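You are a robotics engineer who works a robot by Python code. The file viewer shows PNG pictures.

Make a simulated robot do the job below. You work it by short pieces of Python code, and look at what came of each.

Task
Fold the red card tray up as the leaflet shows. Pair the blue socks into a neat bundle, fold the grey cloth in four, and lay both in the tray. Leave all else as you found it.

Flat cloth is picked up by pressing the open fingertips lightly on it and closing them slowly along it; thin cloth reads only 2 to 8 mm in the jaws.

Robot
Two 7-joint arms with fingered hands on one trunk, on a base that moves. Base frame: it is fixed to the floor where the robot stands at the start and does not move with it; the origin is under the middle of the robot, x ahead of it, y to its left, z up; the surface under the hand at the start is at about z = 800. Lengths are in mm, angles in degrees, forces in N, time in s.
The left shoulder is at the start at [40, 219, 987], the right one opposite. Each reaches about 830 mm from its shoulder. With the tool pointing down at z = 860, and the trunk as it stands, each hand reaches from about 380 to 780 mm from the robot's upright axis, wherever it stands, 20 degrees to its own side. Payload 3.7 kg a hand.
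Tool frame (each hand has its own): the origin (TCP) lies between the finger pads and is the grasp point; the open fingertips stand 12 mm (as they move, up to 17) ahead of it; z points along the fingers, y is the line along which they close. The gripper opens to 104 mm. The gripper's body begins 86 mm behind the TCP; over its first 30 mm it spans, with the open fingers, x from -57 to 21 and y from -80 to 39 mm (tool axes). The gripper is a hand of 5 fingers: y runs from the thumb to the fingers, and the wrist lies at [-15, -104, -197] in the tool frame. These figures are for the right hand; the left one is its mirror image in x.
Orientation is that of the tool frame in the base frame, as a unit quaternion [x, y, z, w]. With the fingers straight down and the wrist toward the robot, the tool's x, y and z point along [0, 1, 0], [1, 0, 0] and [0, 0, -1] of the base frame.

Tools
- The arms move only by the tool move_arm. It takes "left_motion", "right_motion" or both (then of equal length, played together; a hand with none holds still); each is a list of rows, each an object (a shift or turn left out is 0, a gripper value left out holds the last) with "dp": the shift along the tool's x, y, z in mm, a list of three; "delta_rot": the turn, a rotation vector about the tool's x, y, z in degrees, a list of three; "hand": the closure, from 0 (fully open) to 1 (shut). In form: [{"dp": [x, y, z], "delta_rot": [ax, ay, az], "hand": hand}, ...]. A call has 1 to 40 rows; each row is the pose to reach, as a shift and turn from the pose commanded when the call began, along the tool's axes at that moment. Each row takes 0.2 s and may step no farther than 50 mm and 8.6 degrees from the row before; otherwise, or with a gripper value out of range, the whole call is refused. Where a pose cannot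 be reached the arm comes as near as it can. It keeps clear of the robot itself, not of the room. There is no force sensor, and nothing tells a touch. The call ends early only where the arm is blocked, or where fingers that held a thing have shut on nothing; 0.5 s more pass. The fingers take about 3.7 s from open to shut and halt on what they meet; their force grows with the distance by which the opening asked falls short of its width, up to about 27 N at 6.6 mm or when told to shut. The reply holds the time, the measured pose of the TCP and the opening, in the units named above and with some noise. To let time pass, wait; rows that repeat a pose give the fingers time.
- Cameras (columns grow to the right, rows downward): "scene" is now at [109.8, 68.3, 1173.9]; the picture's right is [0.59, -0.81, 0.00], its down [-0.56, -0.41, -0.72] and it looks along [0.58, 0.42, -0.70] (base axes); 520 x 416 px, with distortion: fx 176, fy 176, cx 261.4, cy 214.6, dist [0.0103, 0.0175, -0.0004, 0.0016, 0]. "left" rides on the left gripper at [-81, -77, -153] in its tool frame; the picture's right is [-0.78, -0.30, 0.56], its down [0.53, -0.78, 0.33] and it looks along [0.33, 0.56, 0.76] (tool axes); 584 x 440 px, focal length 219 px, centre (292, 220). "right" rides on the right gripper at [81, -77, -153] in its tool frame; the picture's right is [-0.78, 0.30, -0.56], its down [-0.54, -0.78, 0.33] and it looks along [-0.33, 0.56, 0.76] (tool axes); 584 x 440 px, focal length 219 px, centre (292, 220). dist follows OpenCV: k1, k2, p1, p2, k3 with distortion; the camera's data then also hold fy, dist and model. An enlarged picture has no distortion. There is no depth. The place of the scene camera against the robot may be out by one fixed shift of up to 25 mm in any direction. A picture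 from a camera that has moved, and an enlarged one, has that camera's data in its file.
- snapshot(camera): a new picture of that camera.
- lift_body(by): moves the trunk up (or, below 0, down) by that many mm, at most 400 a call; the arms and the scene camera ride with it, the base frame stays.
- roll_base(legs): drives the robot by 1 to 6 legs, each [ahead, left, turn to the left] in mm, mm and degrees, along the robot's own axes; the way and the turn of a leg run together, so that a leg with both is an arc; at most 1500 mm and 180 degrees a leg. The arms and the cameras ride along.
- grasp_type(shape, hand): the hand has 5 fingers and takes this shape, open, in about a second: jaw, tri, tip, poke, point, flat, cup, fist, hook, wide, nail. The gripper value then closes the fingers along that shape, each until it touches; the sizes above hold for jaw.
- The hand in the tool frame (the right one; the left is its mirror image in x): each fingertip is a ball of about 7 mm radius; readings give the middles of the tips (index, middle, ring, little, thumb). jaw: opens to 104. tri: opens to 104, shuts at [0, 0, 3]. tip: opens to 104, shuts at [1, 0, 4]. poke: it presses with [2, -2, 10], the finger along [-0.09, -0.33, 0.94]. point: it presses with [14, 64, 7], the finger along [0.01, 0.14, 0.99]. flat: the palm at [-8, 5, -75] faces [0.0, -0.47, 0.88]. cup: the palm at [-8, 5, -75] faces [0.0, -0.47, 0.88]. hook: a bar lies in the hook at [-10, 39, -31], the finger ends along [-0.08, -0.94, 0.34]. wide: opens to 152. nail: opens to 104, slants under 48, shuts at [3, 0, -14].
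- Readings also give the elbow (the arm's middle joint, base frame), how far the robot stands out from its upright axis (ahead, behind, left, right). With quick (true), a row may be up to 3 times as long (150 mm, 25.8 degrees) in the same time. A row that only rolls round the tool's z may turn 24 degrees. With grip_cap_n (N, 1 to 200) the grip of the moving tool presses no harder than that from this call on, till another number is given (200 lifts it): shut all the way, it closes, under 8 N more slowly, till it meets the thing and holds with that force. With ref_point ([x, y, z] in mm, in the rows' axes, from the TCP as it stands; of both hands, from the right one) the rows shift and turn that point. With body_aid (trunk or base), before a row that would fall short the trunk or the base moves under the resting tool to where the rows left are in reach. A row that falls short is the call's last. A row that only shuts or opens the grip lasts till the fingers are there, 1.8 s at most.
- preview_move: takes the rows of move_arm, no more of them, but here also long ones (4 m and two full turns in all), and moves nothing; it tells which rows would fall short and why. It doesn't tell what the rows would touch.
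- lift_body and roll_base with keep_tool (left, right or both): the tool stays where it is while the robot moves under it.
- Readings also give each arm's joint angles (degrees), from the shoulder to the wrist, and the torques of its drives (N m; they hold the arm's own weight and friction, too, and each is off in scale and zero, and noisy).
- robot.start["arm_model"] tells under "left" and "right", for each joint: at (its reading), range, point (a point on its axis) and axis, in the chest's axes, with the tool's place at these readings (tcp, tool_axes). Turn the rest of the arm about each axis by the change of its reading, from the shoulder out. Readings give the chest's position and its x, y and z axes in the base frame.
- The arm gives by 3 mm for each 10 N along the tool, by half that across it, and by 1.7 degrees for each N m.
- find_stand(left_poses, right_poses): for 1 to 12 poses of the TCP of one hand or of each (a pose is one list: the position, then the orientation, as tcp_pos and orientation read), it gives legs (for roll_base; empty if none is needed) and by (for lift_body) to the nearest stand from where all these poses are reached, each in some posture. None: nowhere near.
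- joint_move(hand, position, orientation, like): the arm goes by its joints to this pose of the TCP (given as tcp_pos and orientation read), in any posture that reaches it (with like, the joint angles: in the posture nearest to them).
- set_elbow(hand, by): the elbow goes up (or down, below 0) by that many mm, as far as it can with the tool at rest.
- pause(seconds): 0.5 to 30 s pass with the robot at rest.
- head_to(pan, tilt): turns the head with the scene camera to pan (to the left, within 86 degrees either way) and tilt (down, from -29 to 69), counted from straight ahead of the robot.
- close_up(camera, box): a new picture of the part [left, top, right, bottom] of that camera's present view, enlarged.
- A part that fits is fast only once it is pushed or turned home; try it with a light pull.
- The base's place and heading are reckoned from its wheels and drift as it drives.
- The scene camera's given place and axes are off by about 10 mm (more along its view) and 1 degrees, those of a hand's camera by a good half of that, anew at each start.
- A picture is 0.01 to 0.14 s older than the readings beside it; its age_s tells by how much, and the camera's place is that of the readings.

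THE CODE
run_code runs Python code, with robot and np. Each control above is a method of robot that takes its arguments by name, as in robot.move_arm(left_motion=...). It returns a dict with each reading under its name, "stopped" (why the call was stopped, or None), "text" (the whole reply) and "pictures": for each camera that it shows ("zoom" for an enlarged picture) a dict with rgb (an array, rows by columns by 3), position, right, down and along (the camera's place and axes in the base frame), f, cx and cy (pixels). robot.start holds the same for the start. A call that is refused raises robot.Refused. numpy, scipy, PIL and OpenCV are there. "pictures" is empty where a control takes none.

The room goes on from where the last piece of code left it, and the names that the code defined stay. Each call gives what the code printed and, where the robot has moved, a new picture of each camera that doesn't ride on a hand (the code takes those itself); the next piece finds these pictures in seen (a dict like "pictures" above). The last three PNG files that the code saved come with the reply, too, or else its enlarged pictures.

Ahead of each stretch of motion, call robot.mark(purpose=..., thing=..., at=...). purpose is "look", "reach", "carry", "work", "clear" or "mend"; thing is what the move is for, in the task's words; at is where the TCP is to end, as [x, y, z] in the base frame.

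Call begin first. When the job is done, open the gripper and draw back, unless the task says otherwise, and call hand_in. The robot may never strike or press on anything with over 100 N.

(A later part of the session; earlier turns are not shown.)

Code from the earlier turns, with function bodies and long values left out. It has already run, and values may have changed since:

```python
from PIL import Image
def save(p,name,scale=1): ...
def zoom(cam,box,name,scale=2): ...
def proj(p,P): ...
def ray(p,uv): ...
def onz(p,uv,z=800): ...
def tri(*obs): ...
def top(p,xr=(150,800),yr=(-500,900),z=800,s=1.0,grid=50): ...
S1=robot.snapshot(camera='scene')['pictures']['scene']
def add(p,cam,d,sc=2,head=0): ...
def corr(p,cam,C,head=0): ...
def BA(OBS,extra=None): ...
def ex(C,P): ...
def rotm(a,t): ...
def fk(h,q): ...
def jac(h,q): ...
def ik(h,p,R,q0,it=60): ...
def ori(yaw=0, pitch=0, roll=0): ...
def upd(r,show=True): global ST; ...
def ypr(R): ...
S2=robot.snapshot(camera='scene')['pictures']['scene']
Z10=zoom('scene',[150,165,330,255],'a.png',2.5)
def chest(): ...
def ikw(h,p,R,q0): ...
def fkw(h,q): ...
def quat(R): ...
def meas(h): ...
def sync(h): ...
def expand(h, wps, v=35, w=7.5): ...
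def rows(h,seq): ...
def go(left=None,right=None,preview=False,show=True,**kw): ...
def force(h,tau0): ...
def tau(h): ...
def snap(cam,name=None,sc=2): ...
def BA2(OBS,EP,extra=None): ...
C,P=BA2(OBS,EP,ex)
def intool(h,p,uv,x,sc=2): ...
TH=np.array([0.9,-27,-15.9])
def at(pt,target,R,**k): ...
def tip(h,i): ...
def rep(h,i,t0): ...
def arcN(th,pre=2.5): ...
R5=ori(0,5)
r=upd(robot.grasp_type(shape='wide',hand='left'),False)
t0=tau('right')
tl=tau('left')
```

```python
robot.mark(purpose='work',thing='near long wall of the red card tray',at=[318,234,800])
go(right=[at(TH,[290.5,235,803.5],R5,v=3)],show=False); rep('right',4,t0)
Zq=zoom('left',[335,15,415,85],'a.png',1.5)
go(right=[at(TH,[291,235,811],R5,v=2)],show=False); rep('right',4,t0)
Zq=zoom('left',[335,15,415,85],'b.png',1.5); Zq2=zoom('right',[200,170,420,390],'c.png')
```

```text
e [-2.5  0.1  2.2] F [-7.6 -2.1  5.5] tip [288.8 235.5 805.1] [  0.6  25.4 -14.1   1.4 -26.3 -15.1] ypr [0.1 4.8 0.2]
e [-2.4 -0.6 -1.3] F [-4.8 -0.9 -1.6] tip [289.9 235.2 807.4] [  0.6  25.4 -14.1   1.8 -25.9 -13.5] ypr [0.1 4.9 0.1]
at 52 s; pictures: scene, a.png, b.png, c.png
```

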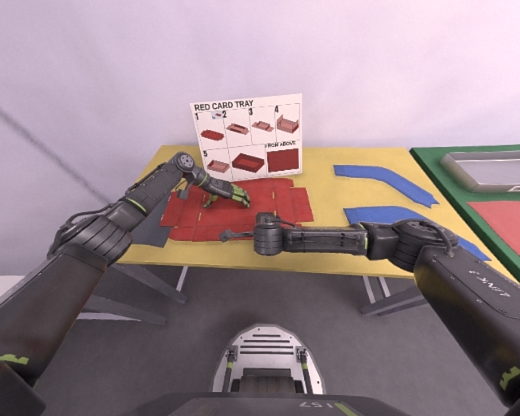

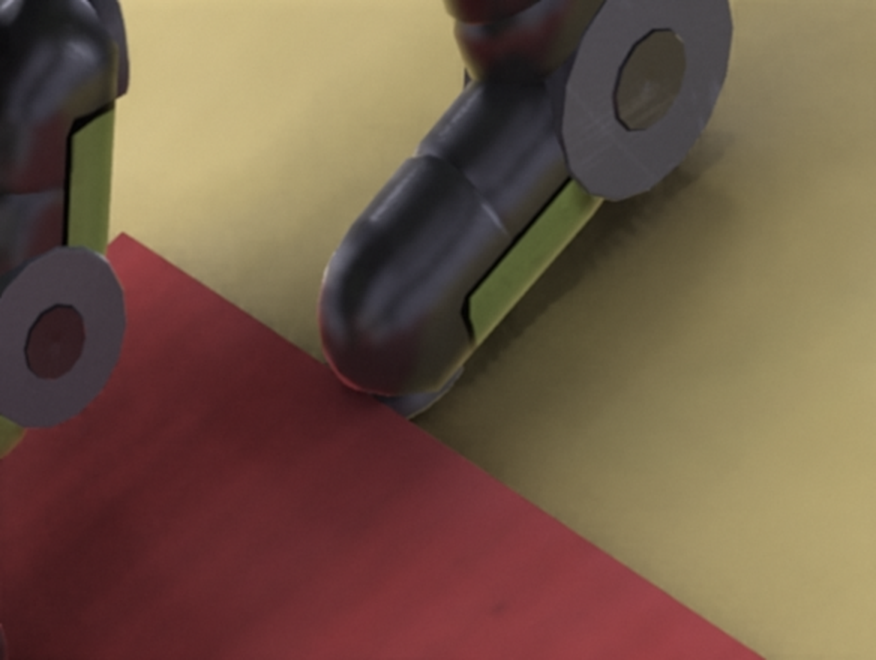

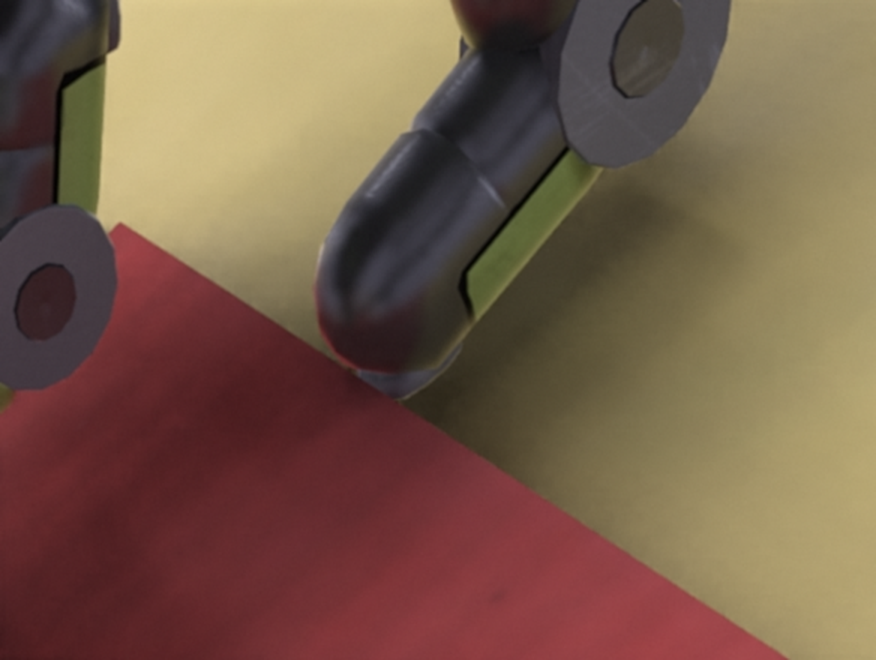

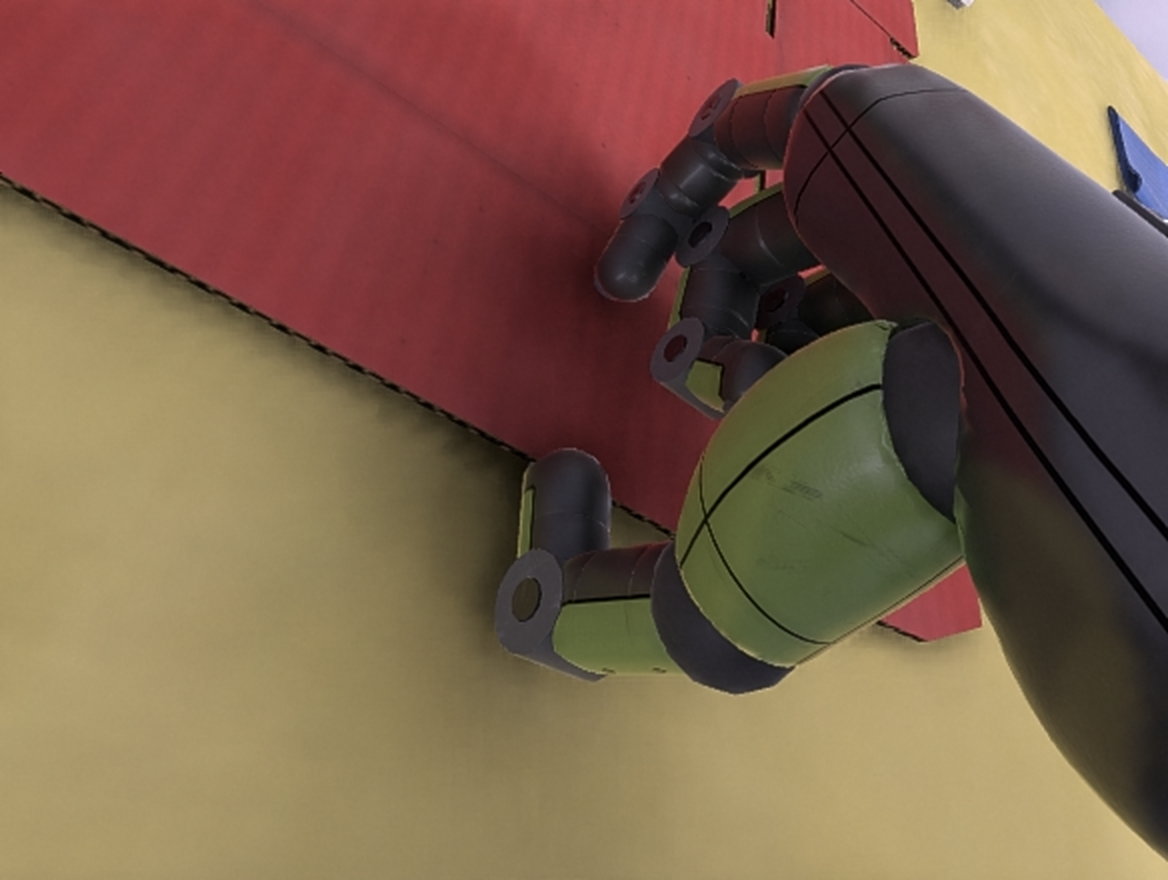

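```python
Za=zoom('scene',[150,165,330,255],'a.png',2.5)
a=top(corr(Za,'scene',C),xr=(250,640),yr=(20,640),z=806,s=2,grid=0); b=top(corr(Z10,'scene',C),xr=(250,640),yr=(20,640),z=806,s=2,grid=0)
Image.fromarray(((a.astype(int)+b)//2).astype('uint8')).save('b.png')
```

```text
at 52 s; pictures: a.png, b.png
```

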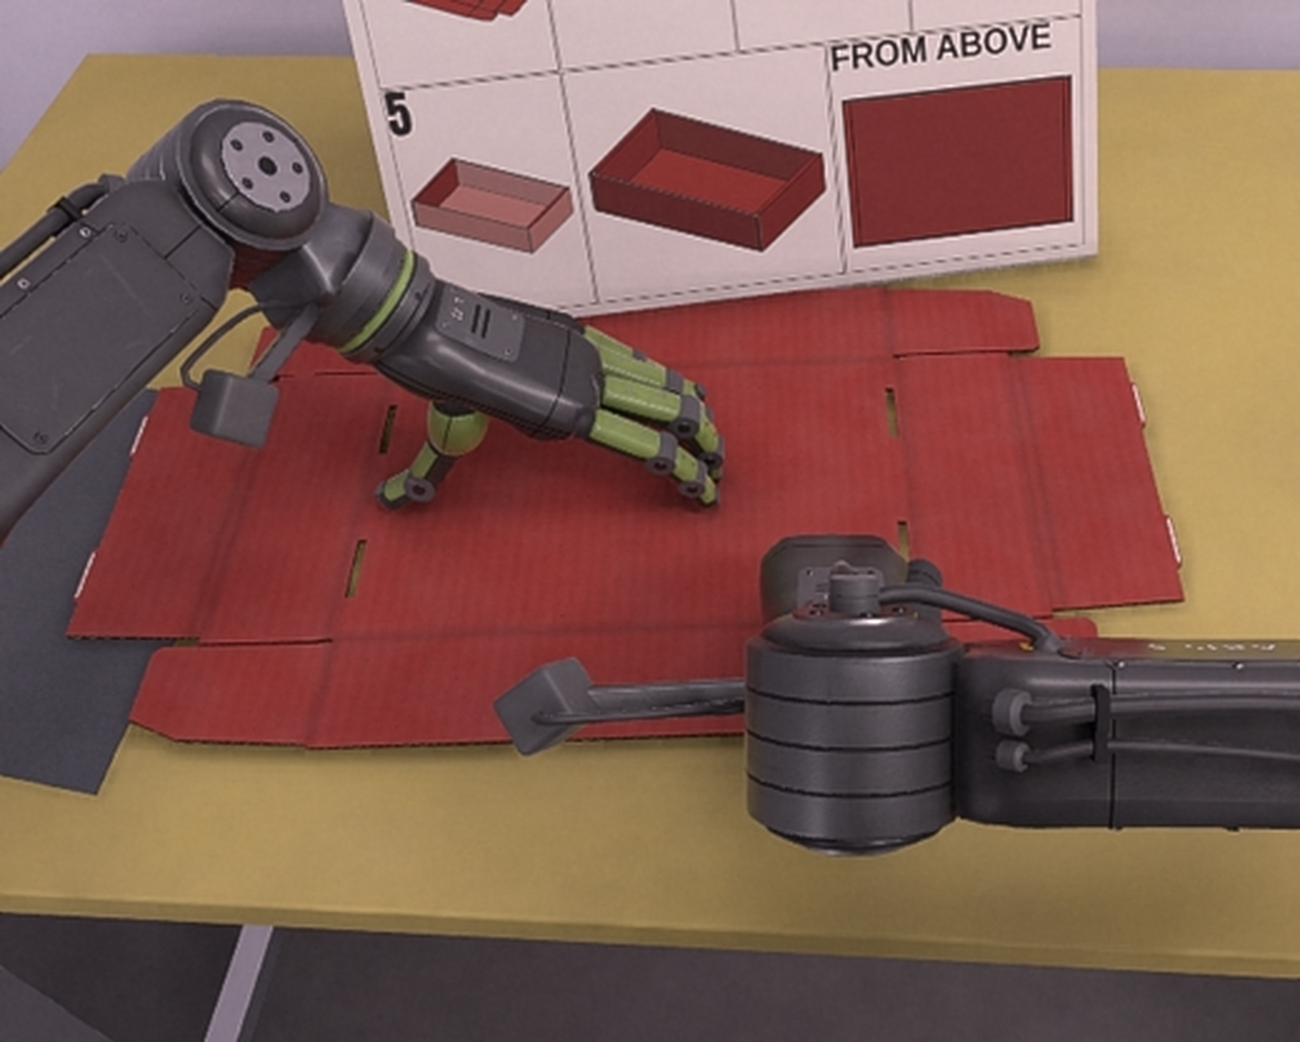

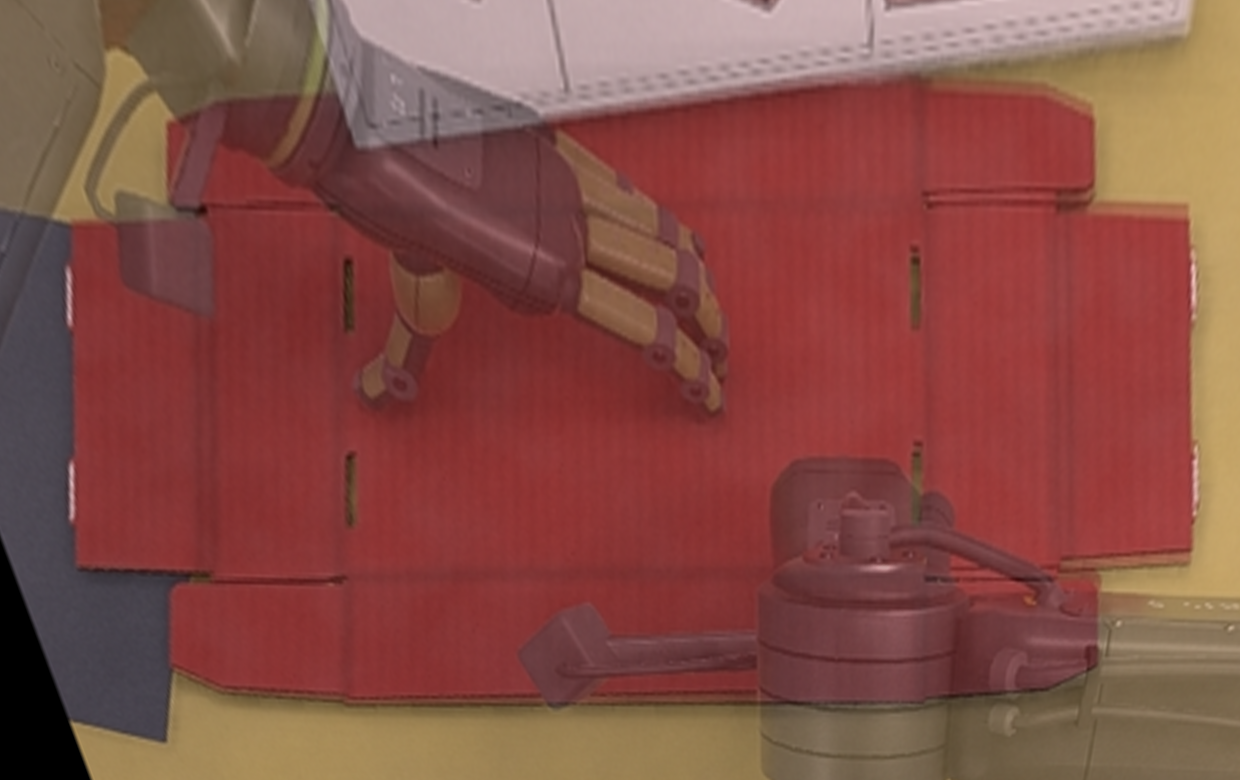

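```python
im=Image.fromarray(S1['rgb'][80:220,100:220]).resize((840,980),Image.BICUBIC); im.save('a.png')
Zq=zoom('scene',[175,85,320,195],'b.png',2.5); Lp=snap('right','c.png')
```

```text
at 52 s; pictures: a.png, b.png, c.png
```

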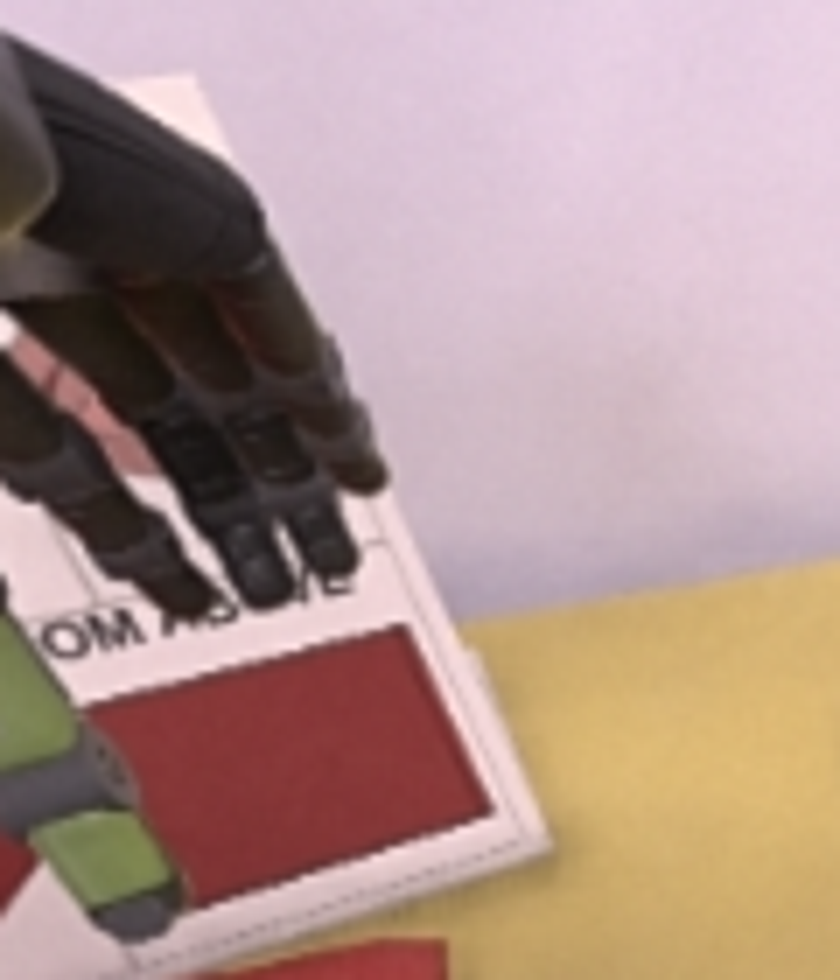

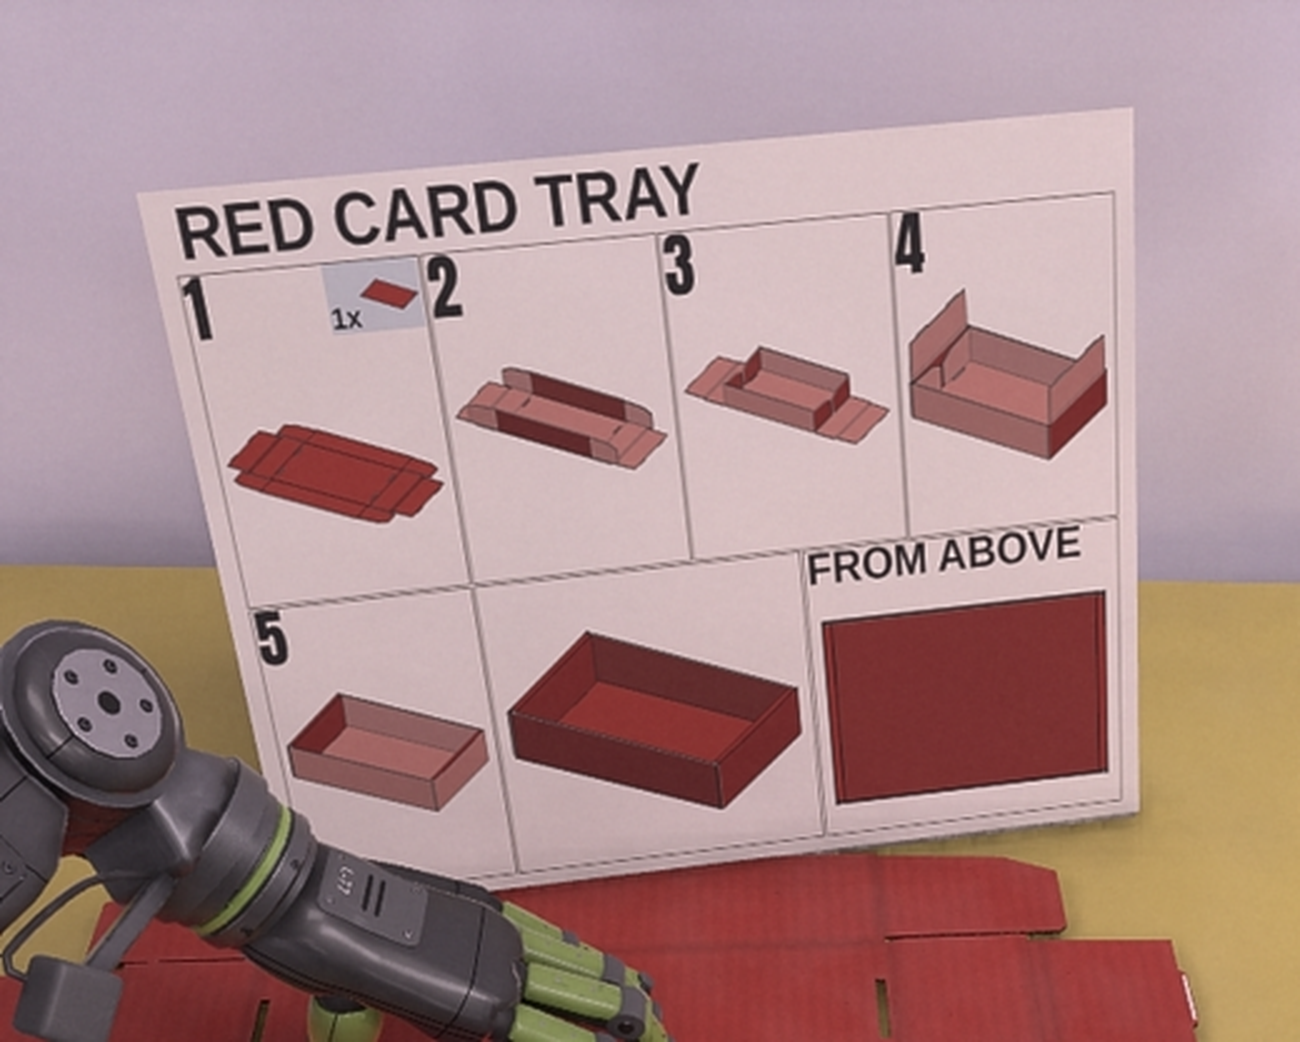

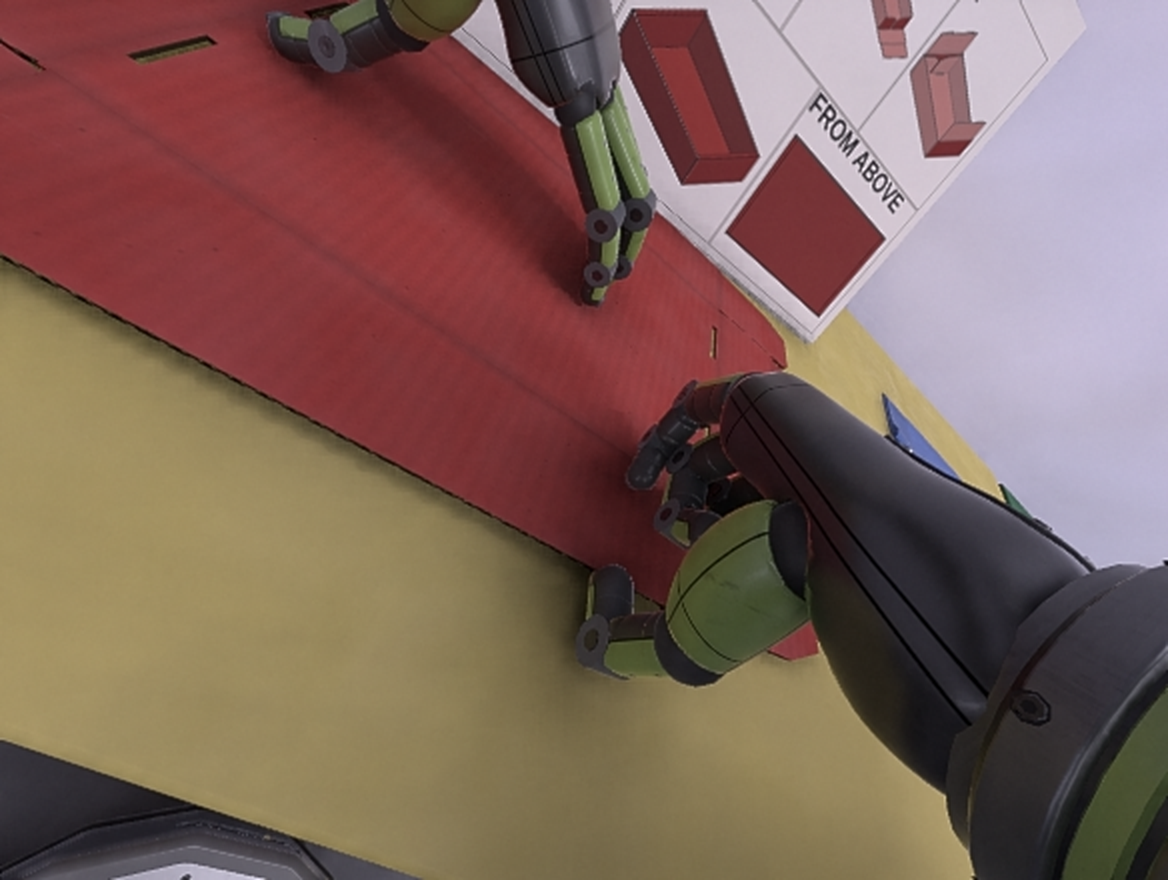

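```python
go(left=[dict(p=[440,372,786],R=ori(-90,-1.0),v=3)],right=[at(TH,[290,235,804],R5,v=3)],show=False); rep('left',4,tl); rep('right',4,t0)
for x in (292.5,295,297.5):
    go(right=[at(TH,[x,235,804],R5,v=3)],show=False); print(x,end=' '); e,F=rep('right',4,t0)
    if F[0]<-12: break
Zq=zoom('left',[335,15,415,85],'a.png',1.5)
```

```text
e [ 2.9 -0.5 14.4] F [ 2.3  2.1 22.2] tip [441.7 455.5 814.7] [ -6.2  83.1 -14.6  -0.1 -83.7 -16.2] ypr [-89.4   1.3   0.8]
e [-2.   0.3  1.2] F [-5.3 -1.8  2.8] tip [290.1 235.7 805.2] [  0.6  25.4 -14.1   1.4 -24.9 -15.8] ypr [0.1 5.1 0.2]
292.5 e [-2.9  0.4  2.1] F [-6.3 -1.4  4. ] tip [290.1 236.2 805.1] [  0.6  25.4 -14.1   1.8 -26.6 -14.9] ypr [0.1 5.  0.2]
295 e [-4.2 -0.2  2.5] F [-8.5 -1.8  4.9] tip [289.4 235.9 804.1] [  0.6  25.4 -14.1   2.2 -28.6 -13.6] ypr [0.2 4.9 0.2]
297.5 e [-6.1 -0.3  2. ] F [-12.1  -2.6   4.5] tip [291.  236.1 805.4] [  0.6  25.4 -14.1   2.5 -27.5 -15.2] ypr [0.2 4.7 0.2]
at 55 s; pictures: scene, a.png
```

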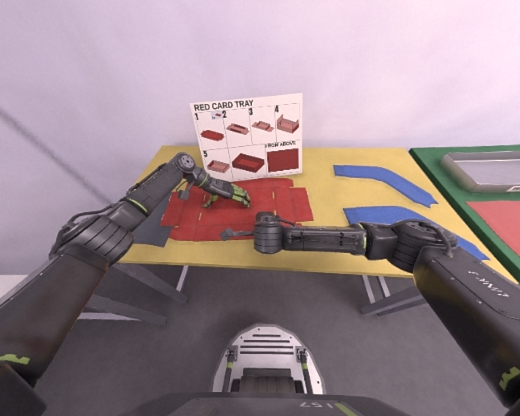

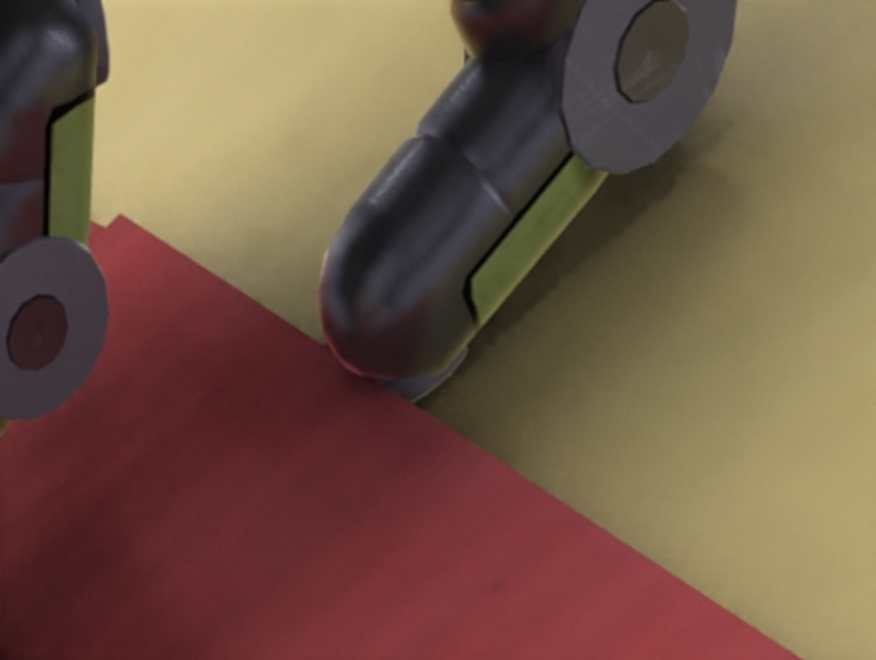

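```python
def arcN(th,r=56,x0=298):
    t=np.radians(th); return [x0+r*(1-np.cos(t)),235,805+r*np.sin(t)]
go(right=[at(TH,arcN(th),ori(0,5+th*0.3)) for th in (5,11,17,23)],show=False); rep('right',4,t0)
Zq=zoom('left',[290,0,450,120],'a.png',1.5); Zq2=zoom('right',[150,150,420,400],'c.png')
```

```text
e [-0.2 -0.3  0.3] F [-0.6  0.  -0.1] tip [304.2 236.6 826.7] [  0.6  25.4 -14.1   2.7 -25.2 -15. ] ypr [ 0.  11.9 -0.2]
at 56 s; pictures: scene, a.png, c.png
```

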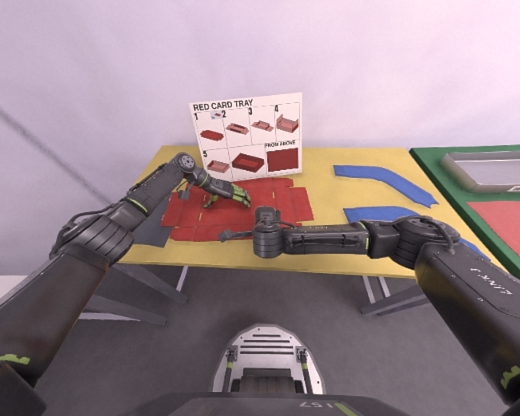

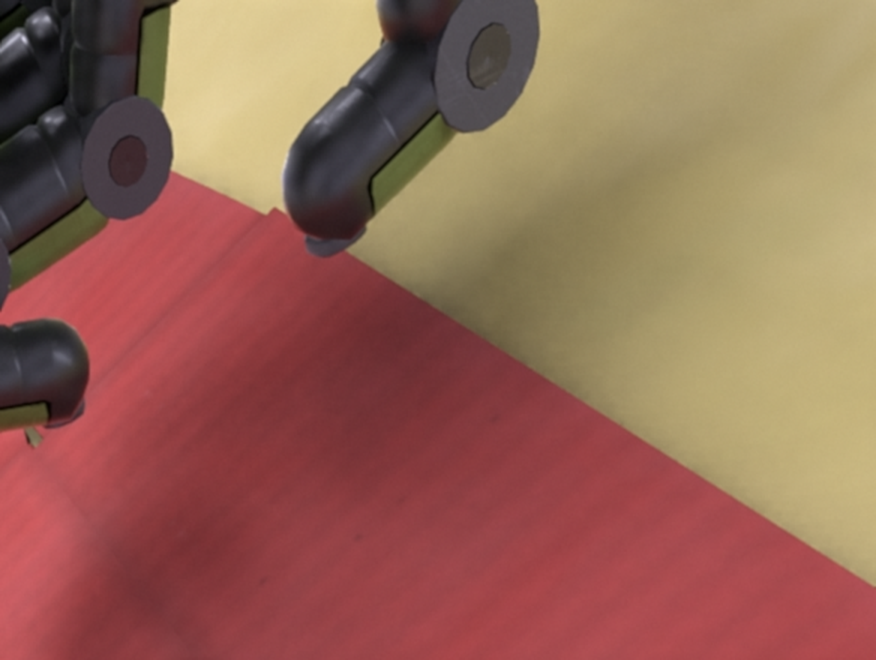

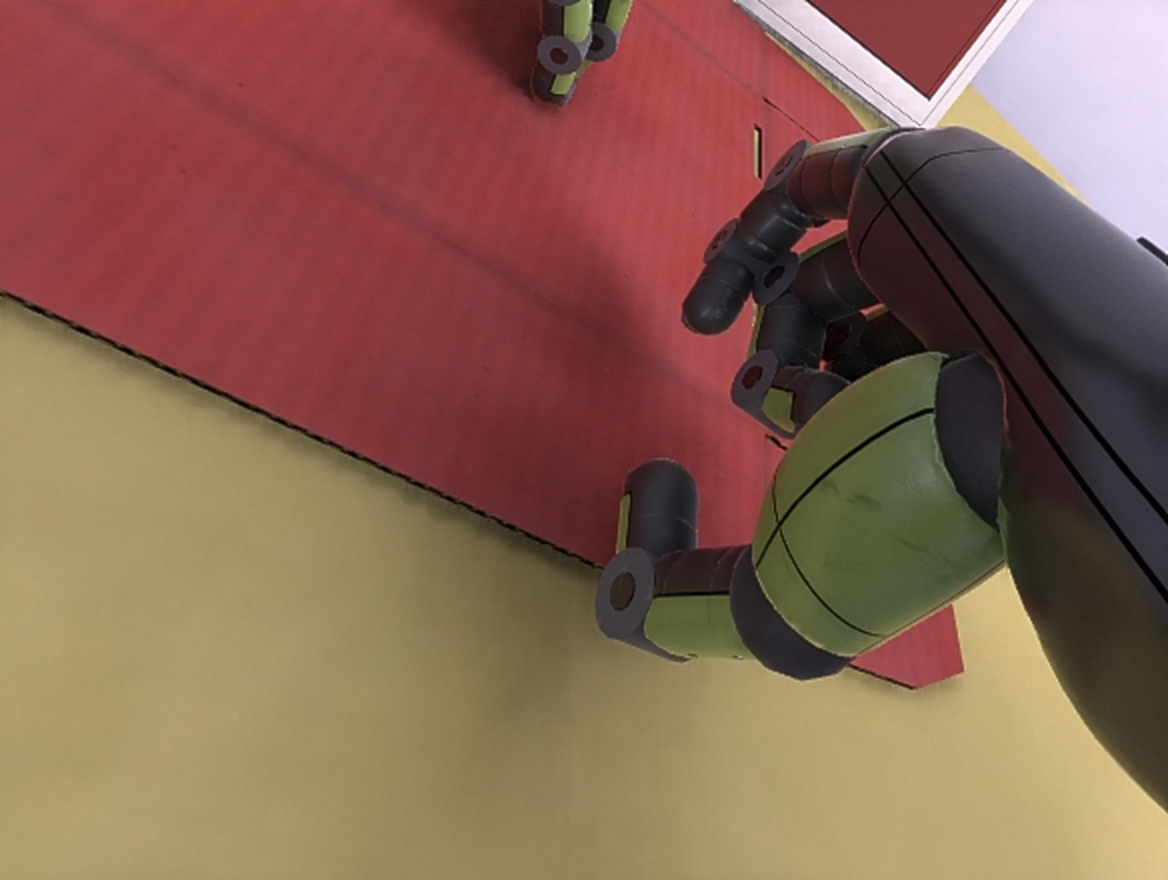

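```python
Za=zoom('scene',[150,165,330,255],'a.png',2.5)
Zb=zoom('scene',[155,215,215,260],'b.png',2)
Image.fromarray(top(corr(Za,'scene',C),xr=(250,640),yr=(20,640),z=806,s=2,grid=20)).save('c.png')
```

```text
at 56 s; pictures: a.png, b.png, c.png
```

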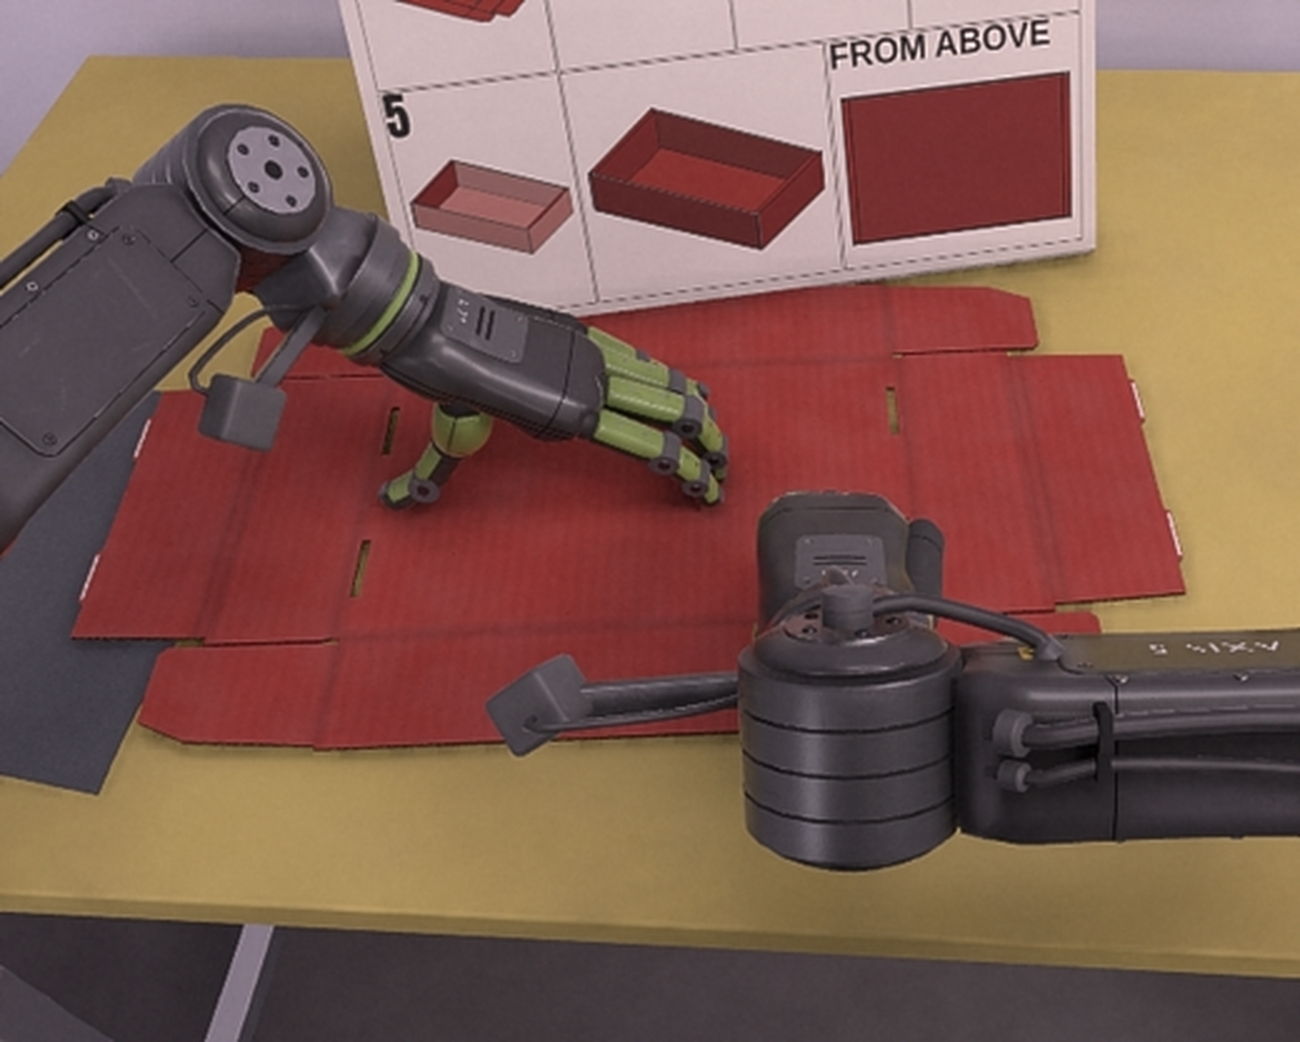

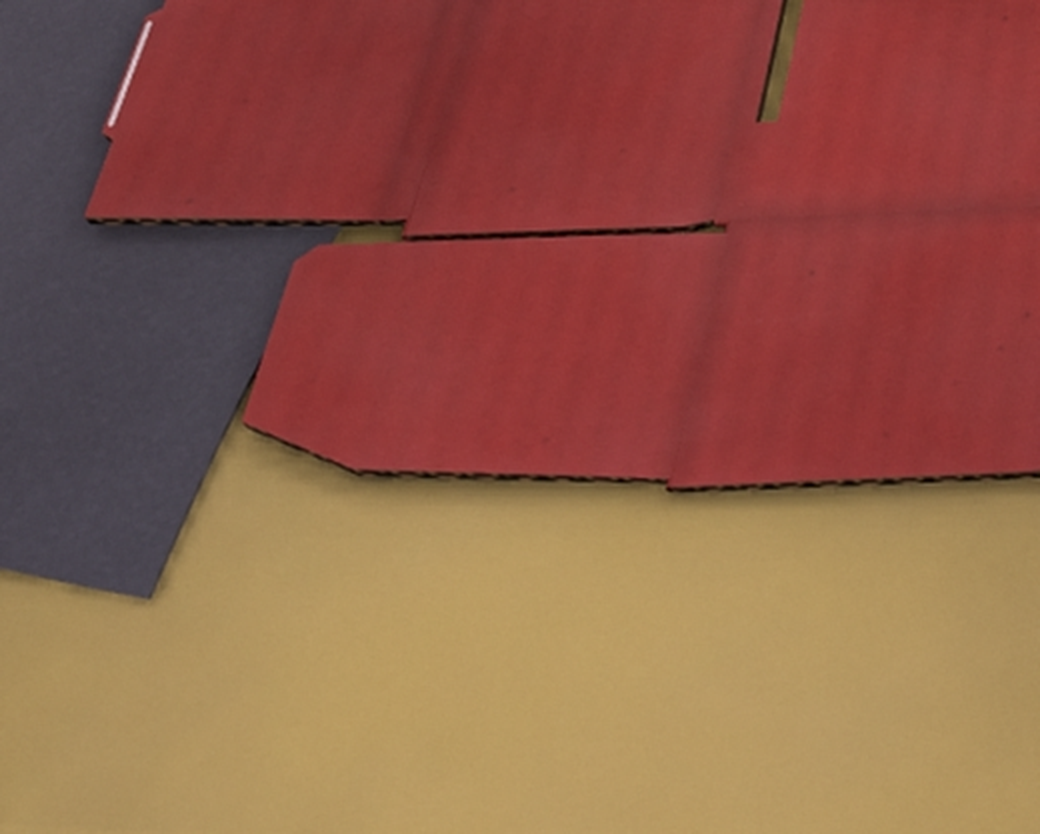

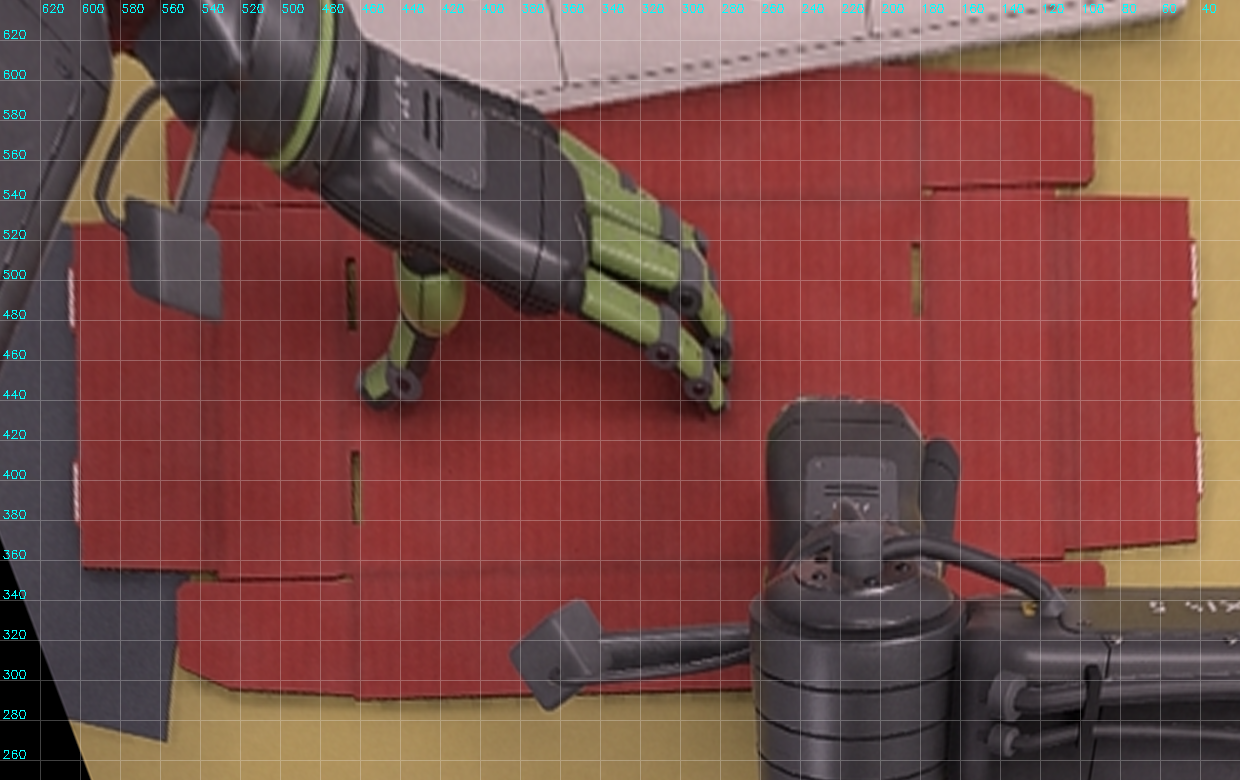

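```python
robot.mark(purpose='carry',thing='red card tray',at=[415,372,793])
go(left=[dict(p=[440,372,792],R=ori(-90,0),n=2),dict(p=[418,372,792],v=5)],right=[dict(p=[400,130,880],R=ori(0,0),n=7)])
rep('left',4,tl)
Za=zoom('scene',[150,165,330,255],'a.png',2.5)
Image.fromarray(top(corr(Za,'scene',C),xr=(250,660),yr=(20,640),z=806,s=2,grid=20)).save('c.png')
```

```text
left [422.4 369.8 801.5] err [ 4.4 -2.2  9.5] ypr [-89.5   1.6   0.5] w 151.8 q [ 59.  28. -58.  58.  95. -74. -72.]
right [400.3 129.4 880.4] err [ 0.3 -0.6  0.4] ypr [-0.1 -0.   0.3] w 36.6 q [ 72.  33. -80. 103.  41. -79.  70.]
t 58.3
e [ 4.4 -2.2  9.5] F [ 6.2 -1.4 14.4] tip [422.5 453.8 814.4] [ -6.2  83.1 -14.6   0.9 -83.6 -15.2] ypr [-89.5   1.6   0.5]
at 58 s; pictures: scene, a.png, c.png
```

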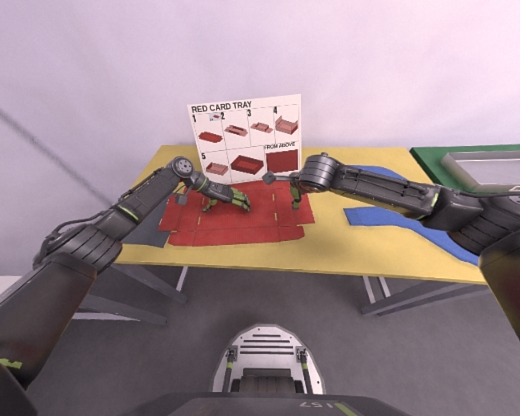

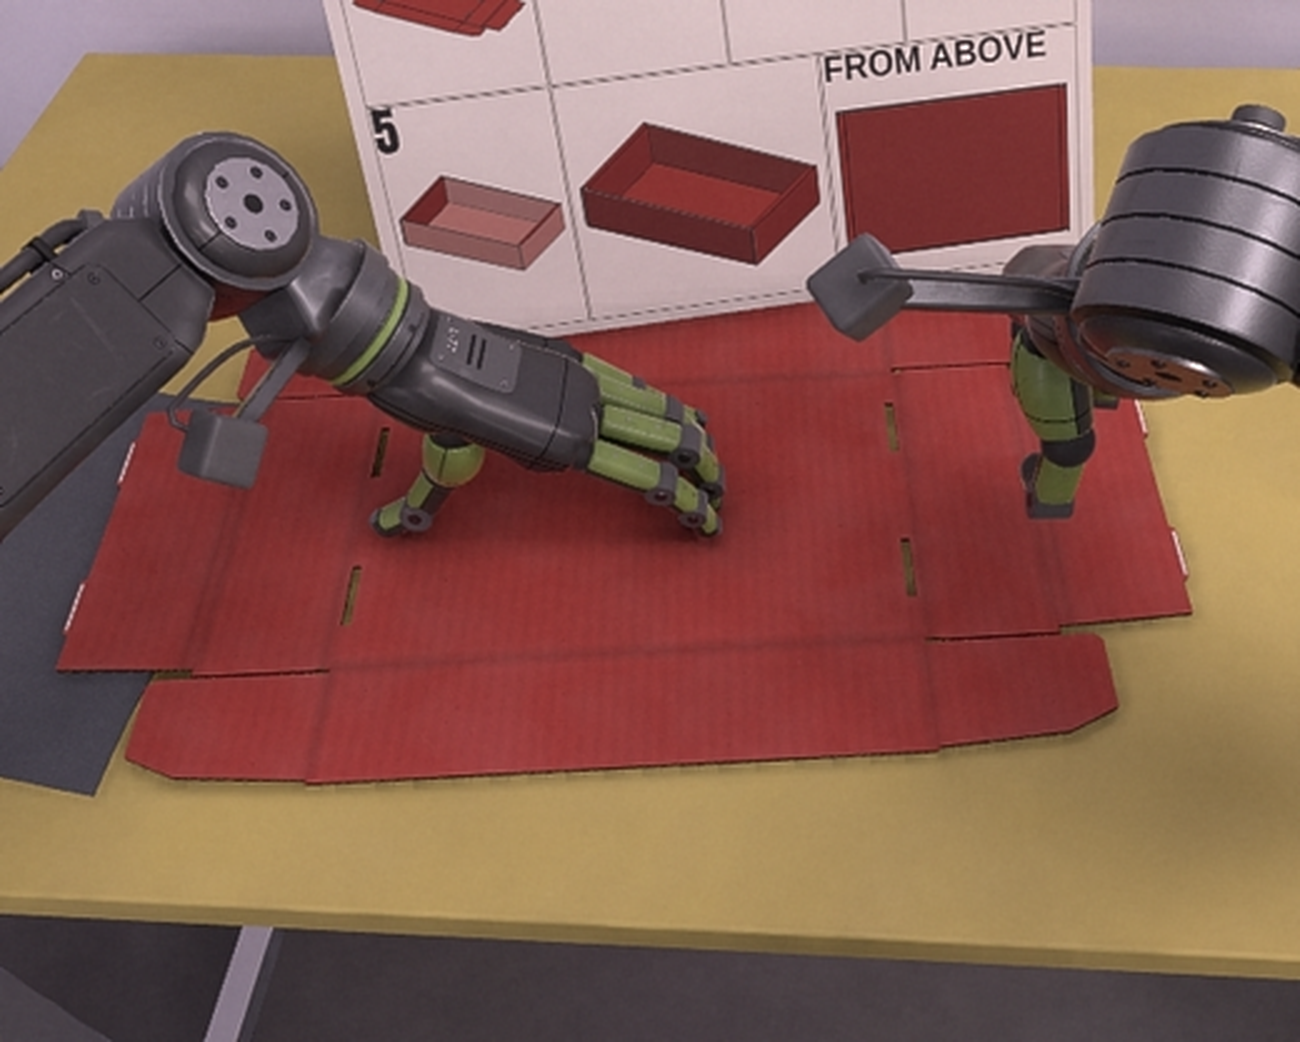

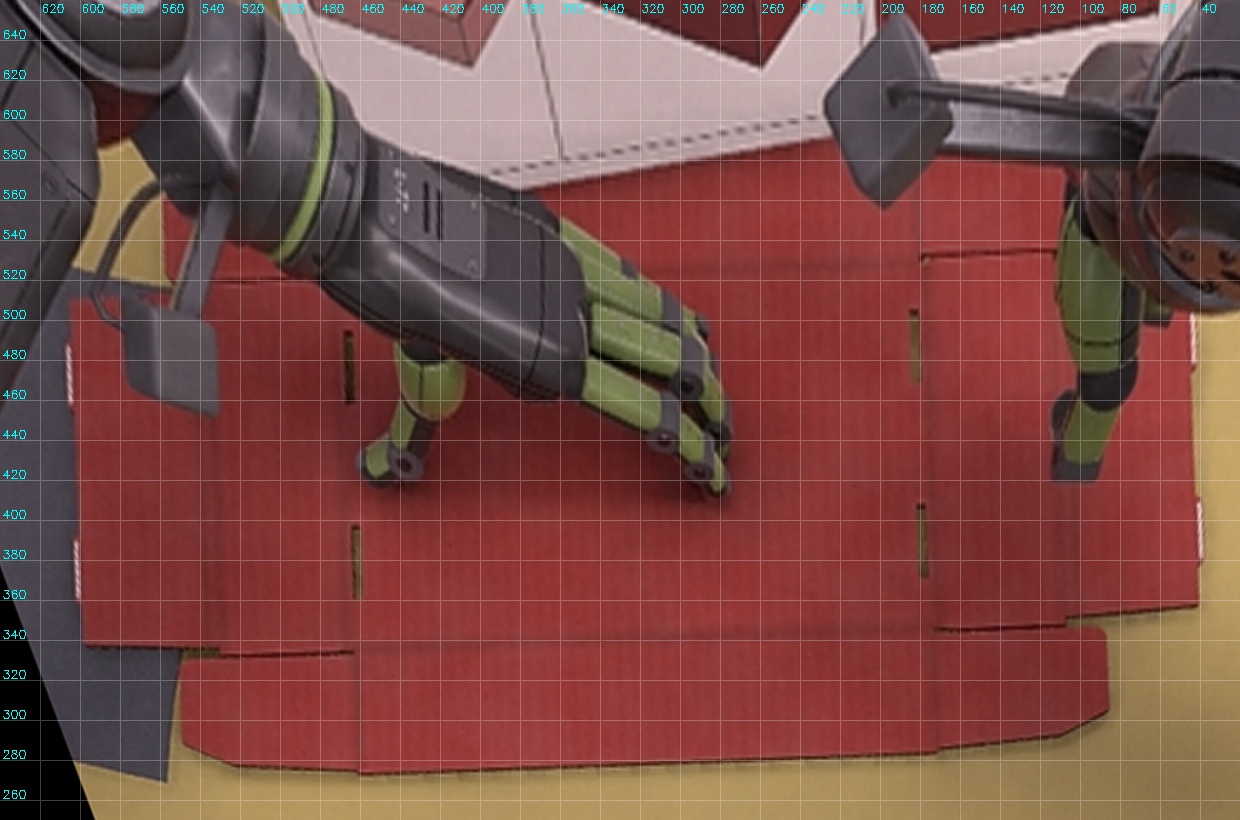

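```python
Zq=zoom('scene',[175,85,320,195],'b.png',2.5)
S2c=corr(S2,'scene',C)
for nm,uv,B in(('TL',(191.3,101.3),P['LBL']),('TR',(303.5,94.3),P['LBR'])):
    o,d=ray(S2c,uv); 
    for z in (1060,1075,1090): X=o+d*(z-o[2])/d[2]; print(nm,X,X-B,np.linalg.norm(X-B),(X-B)@(P['LBR']-P['LBL'])/421)
Rp=snap('right','r.png')
```

```text
TL [ 745.4  488.9 1060. ] [177.2  25.7 255.2] 311.71765936629157 -1.6174646710616662
TL [ 703.6  474.3 1075. ] [135.5  11.1 270.2] 302.4278528722033 7.41562751594519
TL [ 661.9  459.7 1090. ] [ 93.7  -3.5 285.2] 300.1914296647407 16.44871970295206
TR [ 785.7   62.2 1060. ] [162.6  16.6 254. ] 302.0638575128299 5.485866058866159
TR [ 741.7   71.5 1075. ] [118.6  25.9 269. ] 295.1519488453812 -9.45529192641842
TR [ 697.7   80.8 1090. ] [ 74.6  35.2 284. ] 295.7713772504928 -24.396449911702966
at 58 s; pictures: b.png, r.png
```

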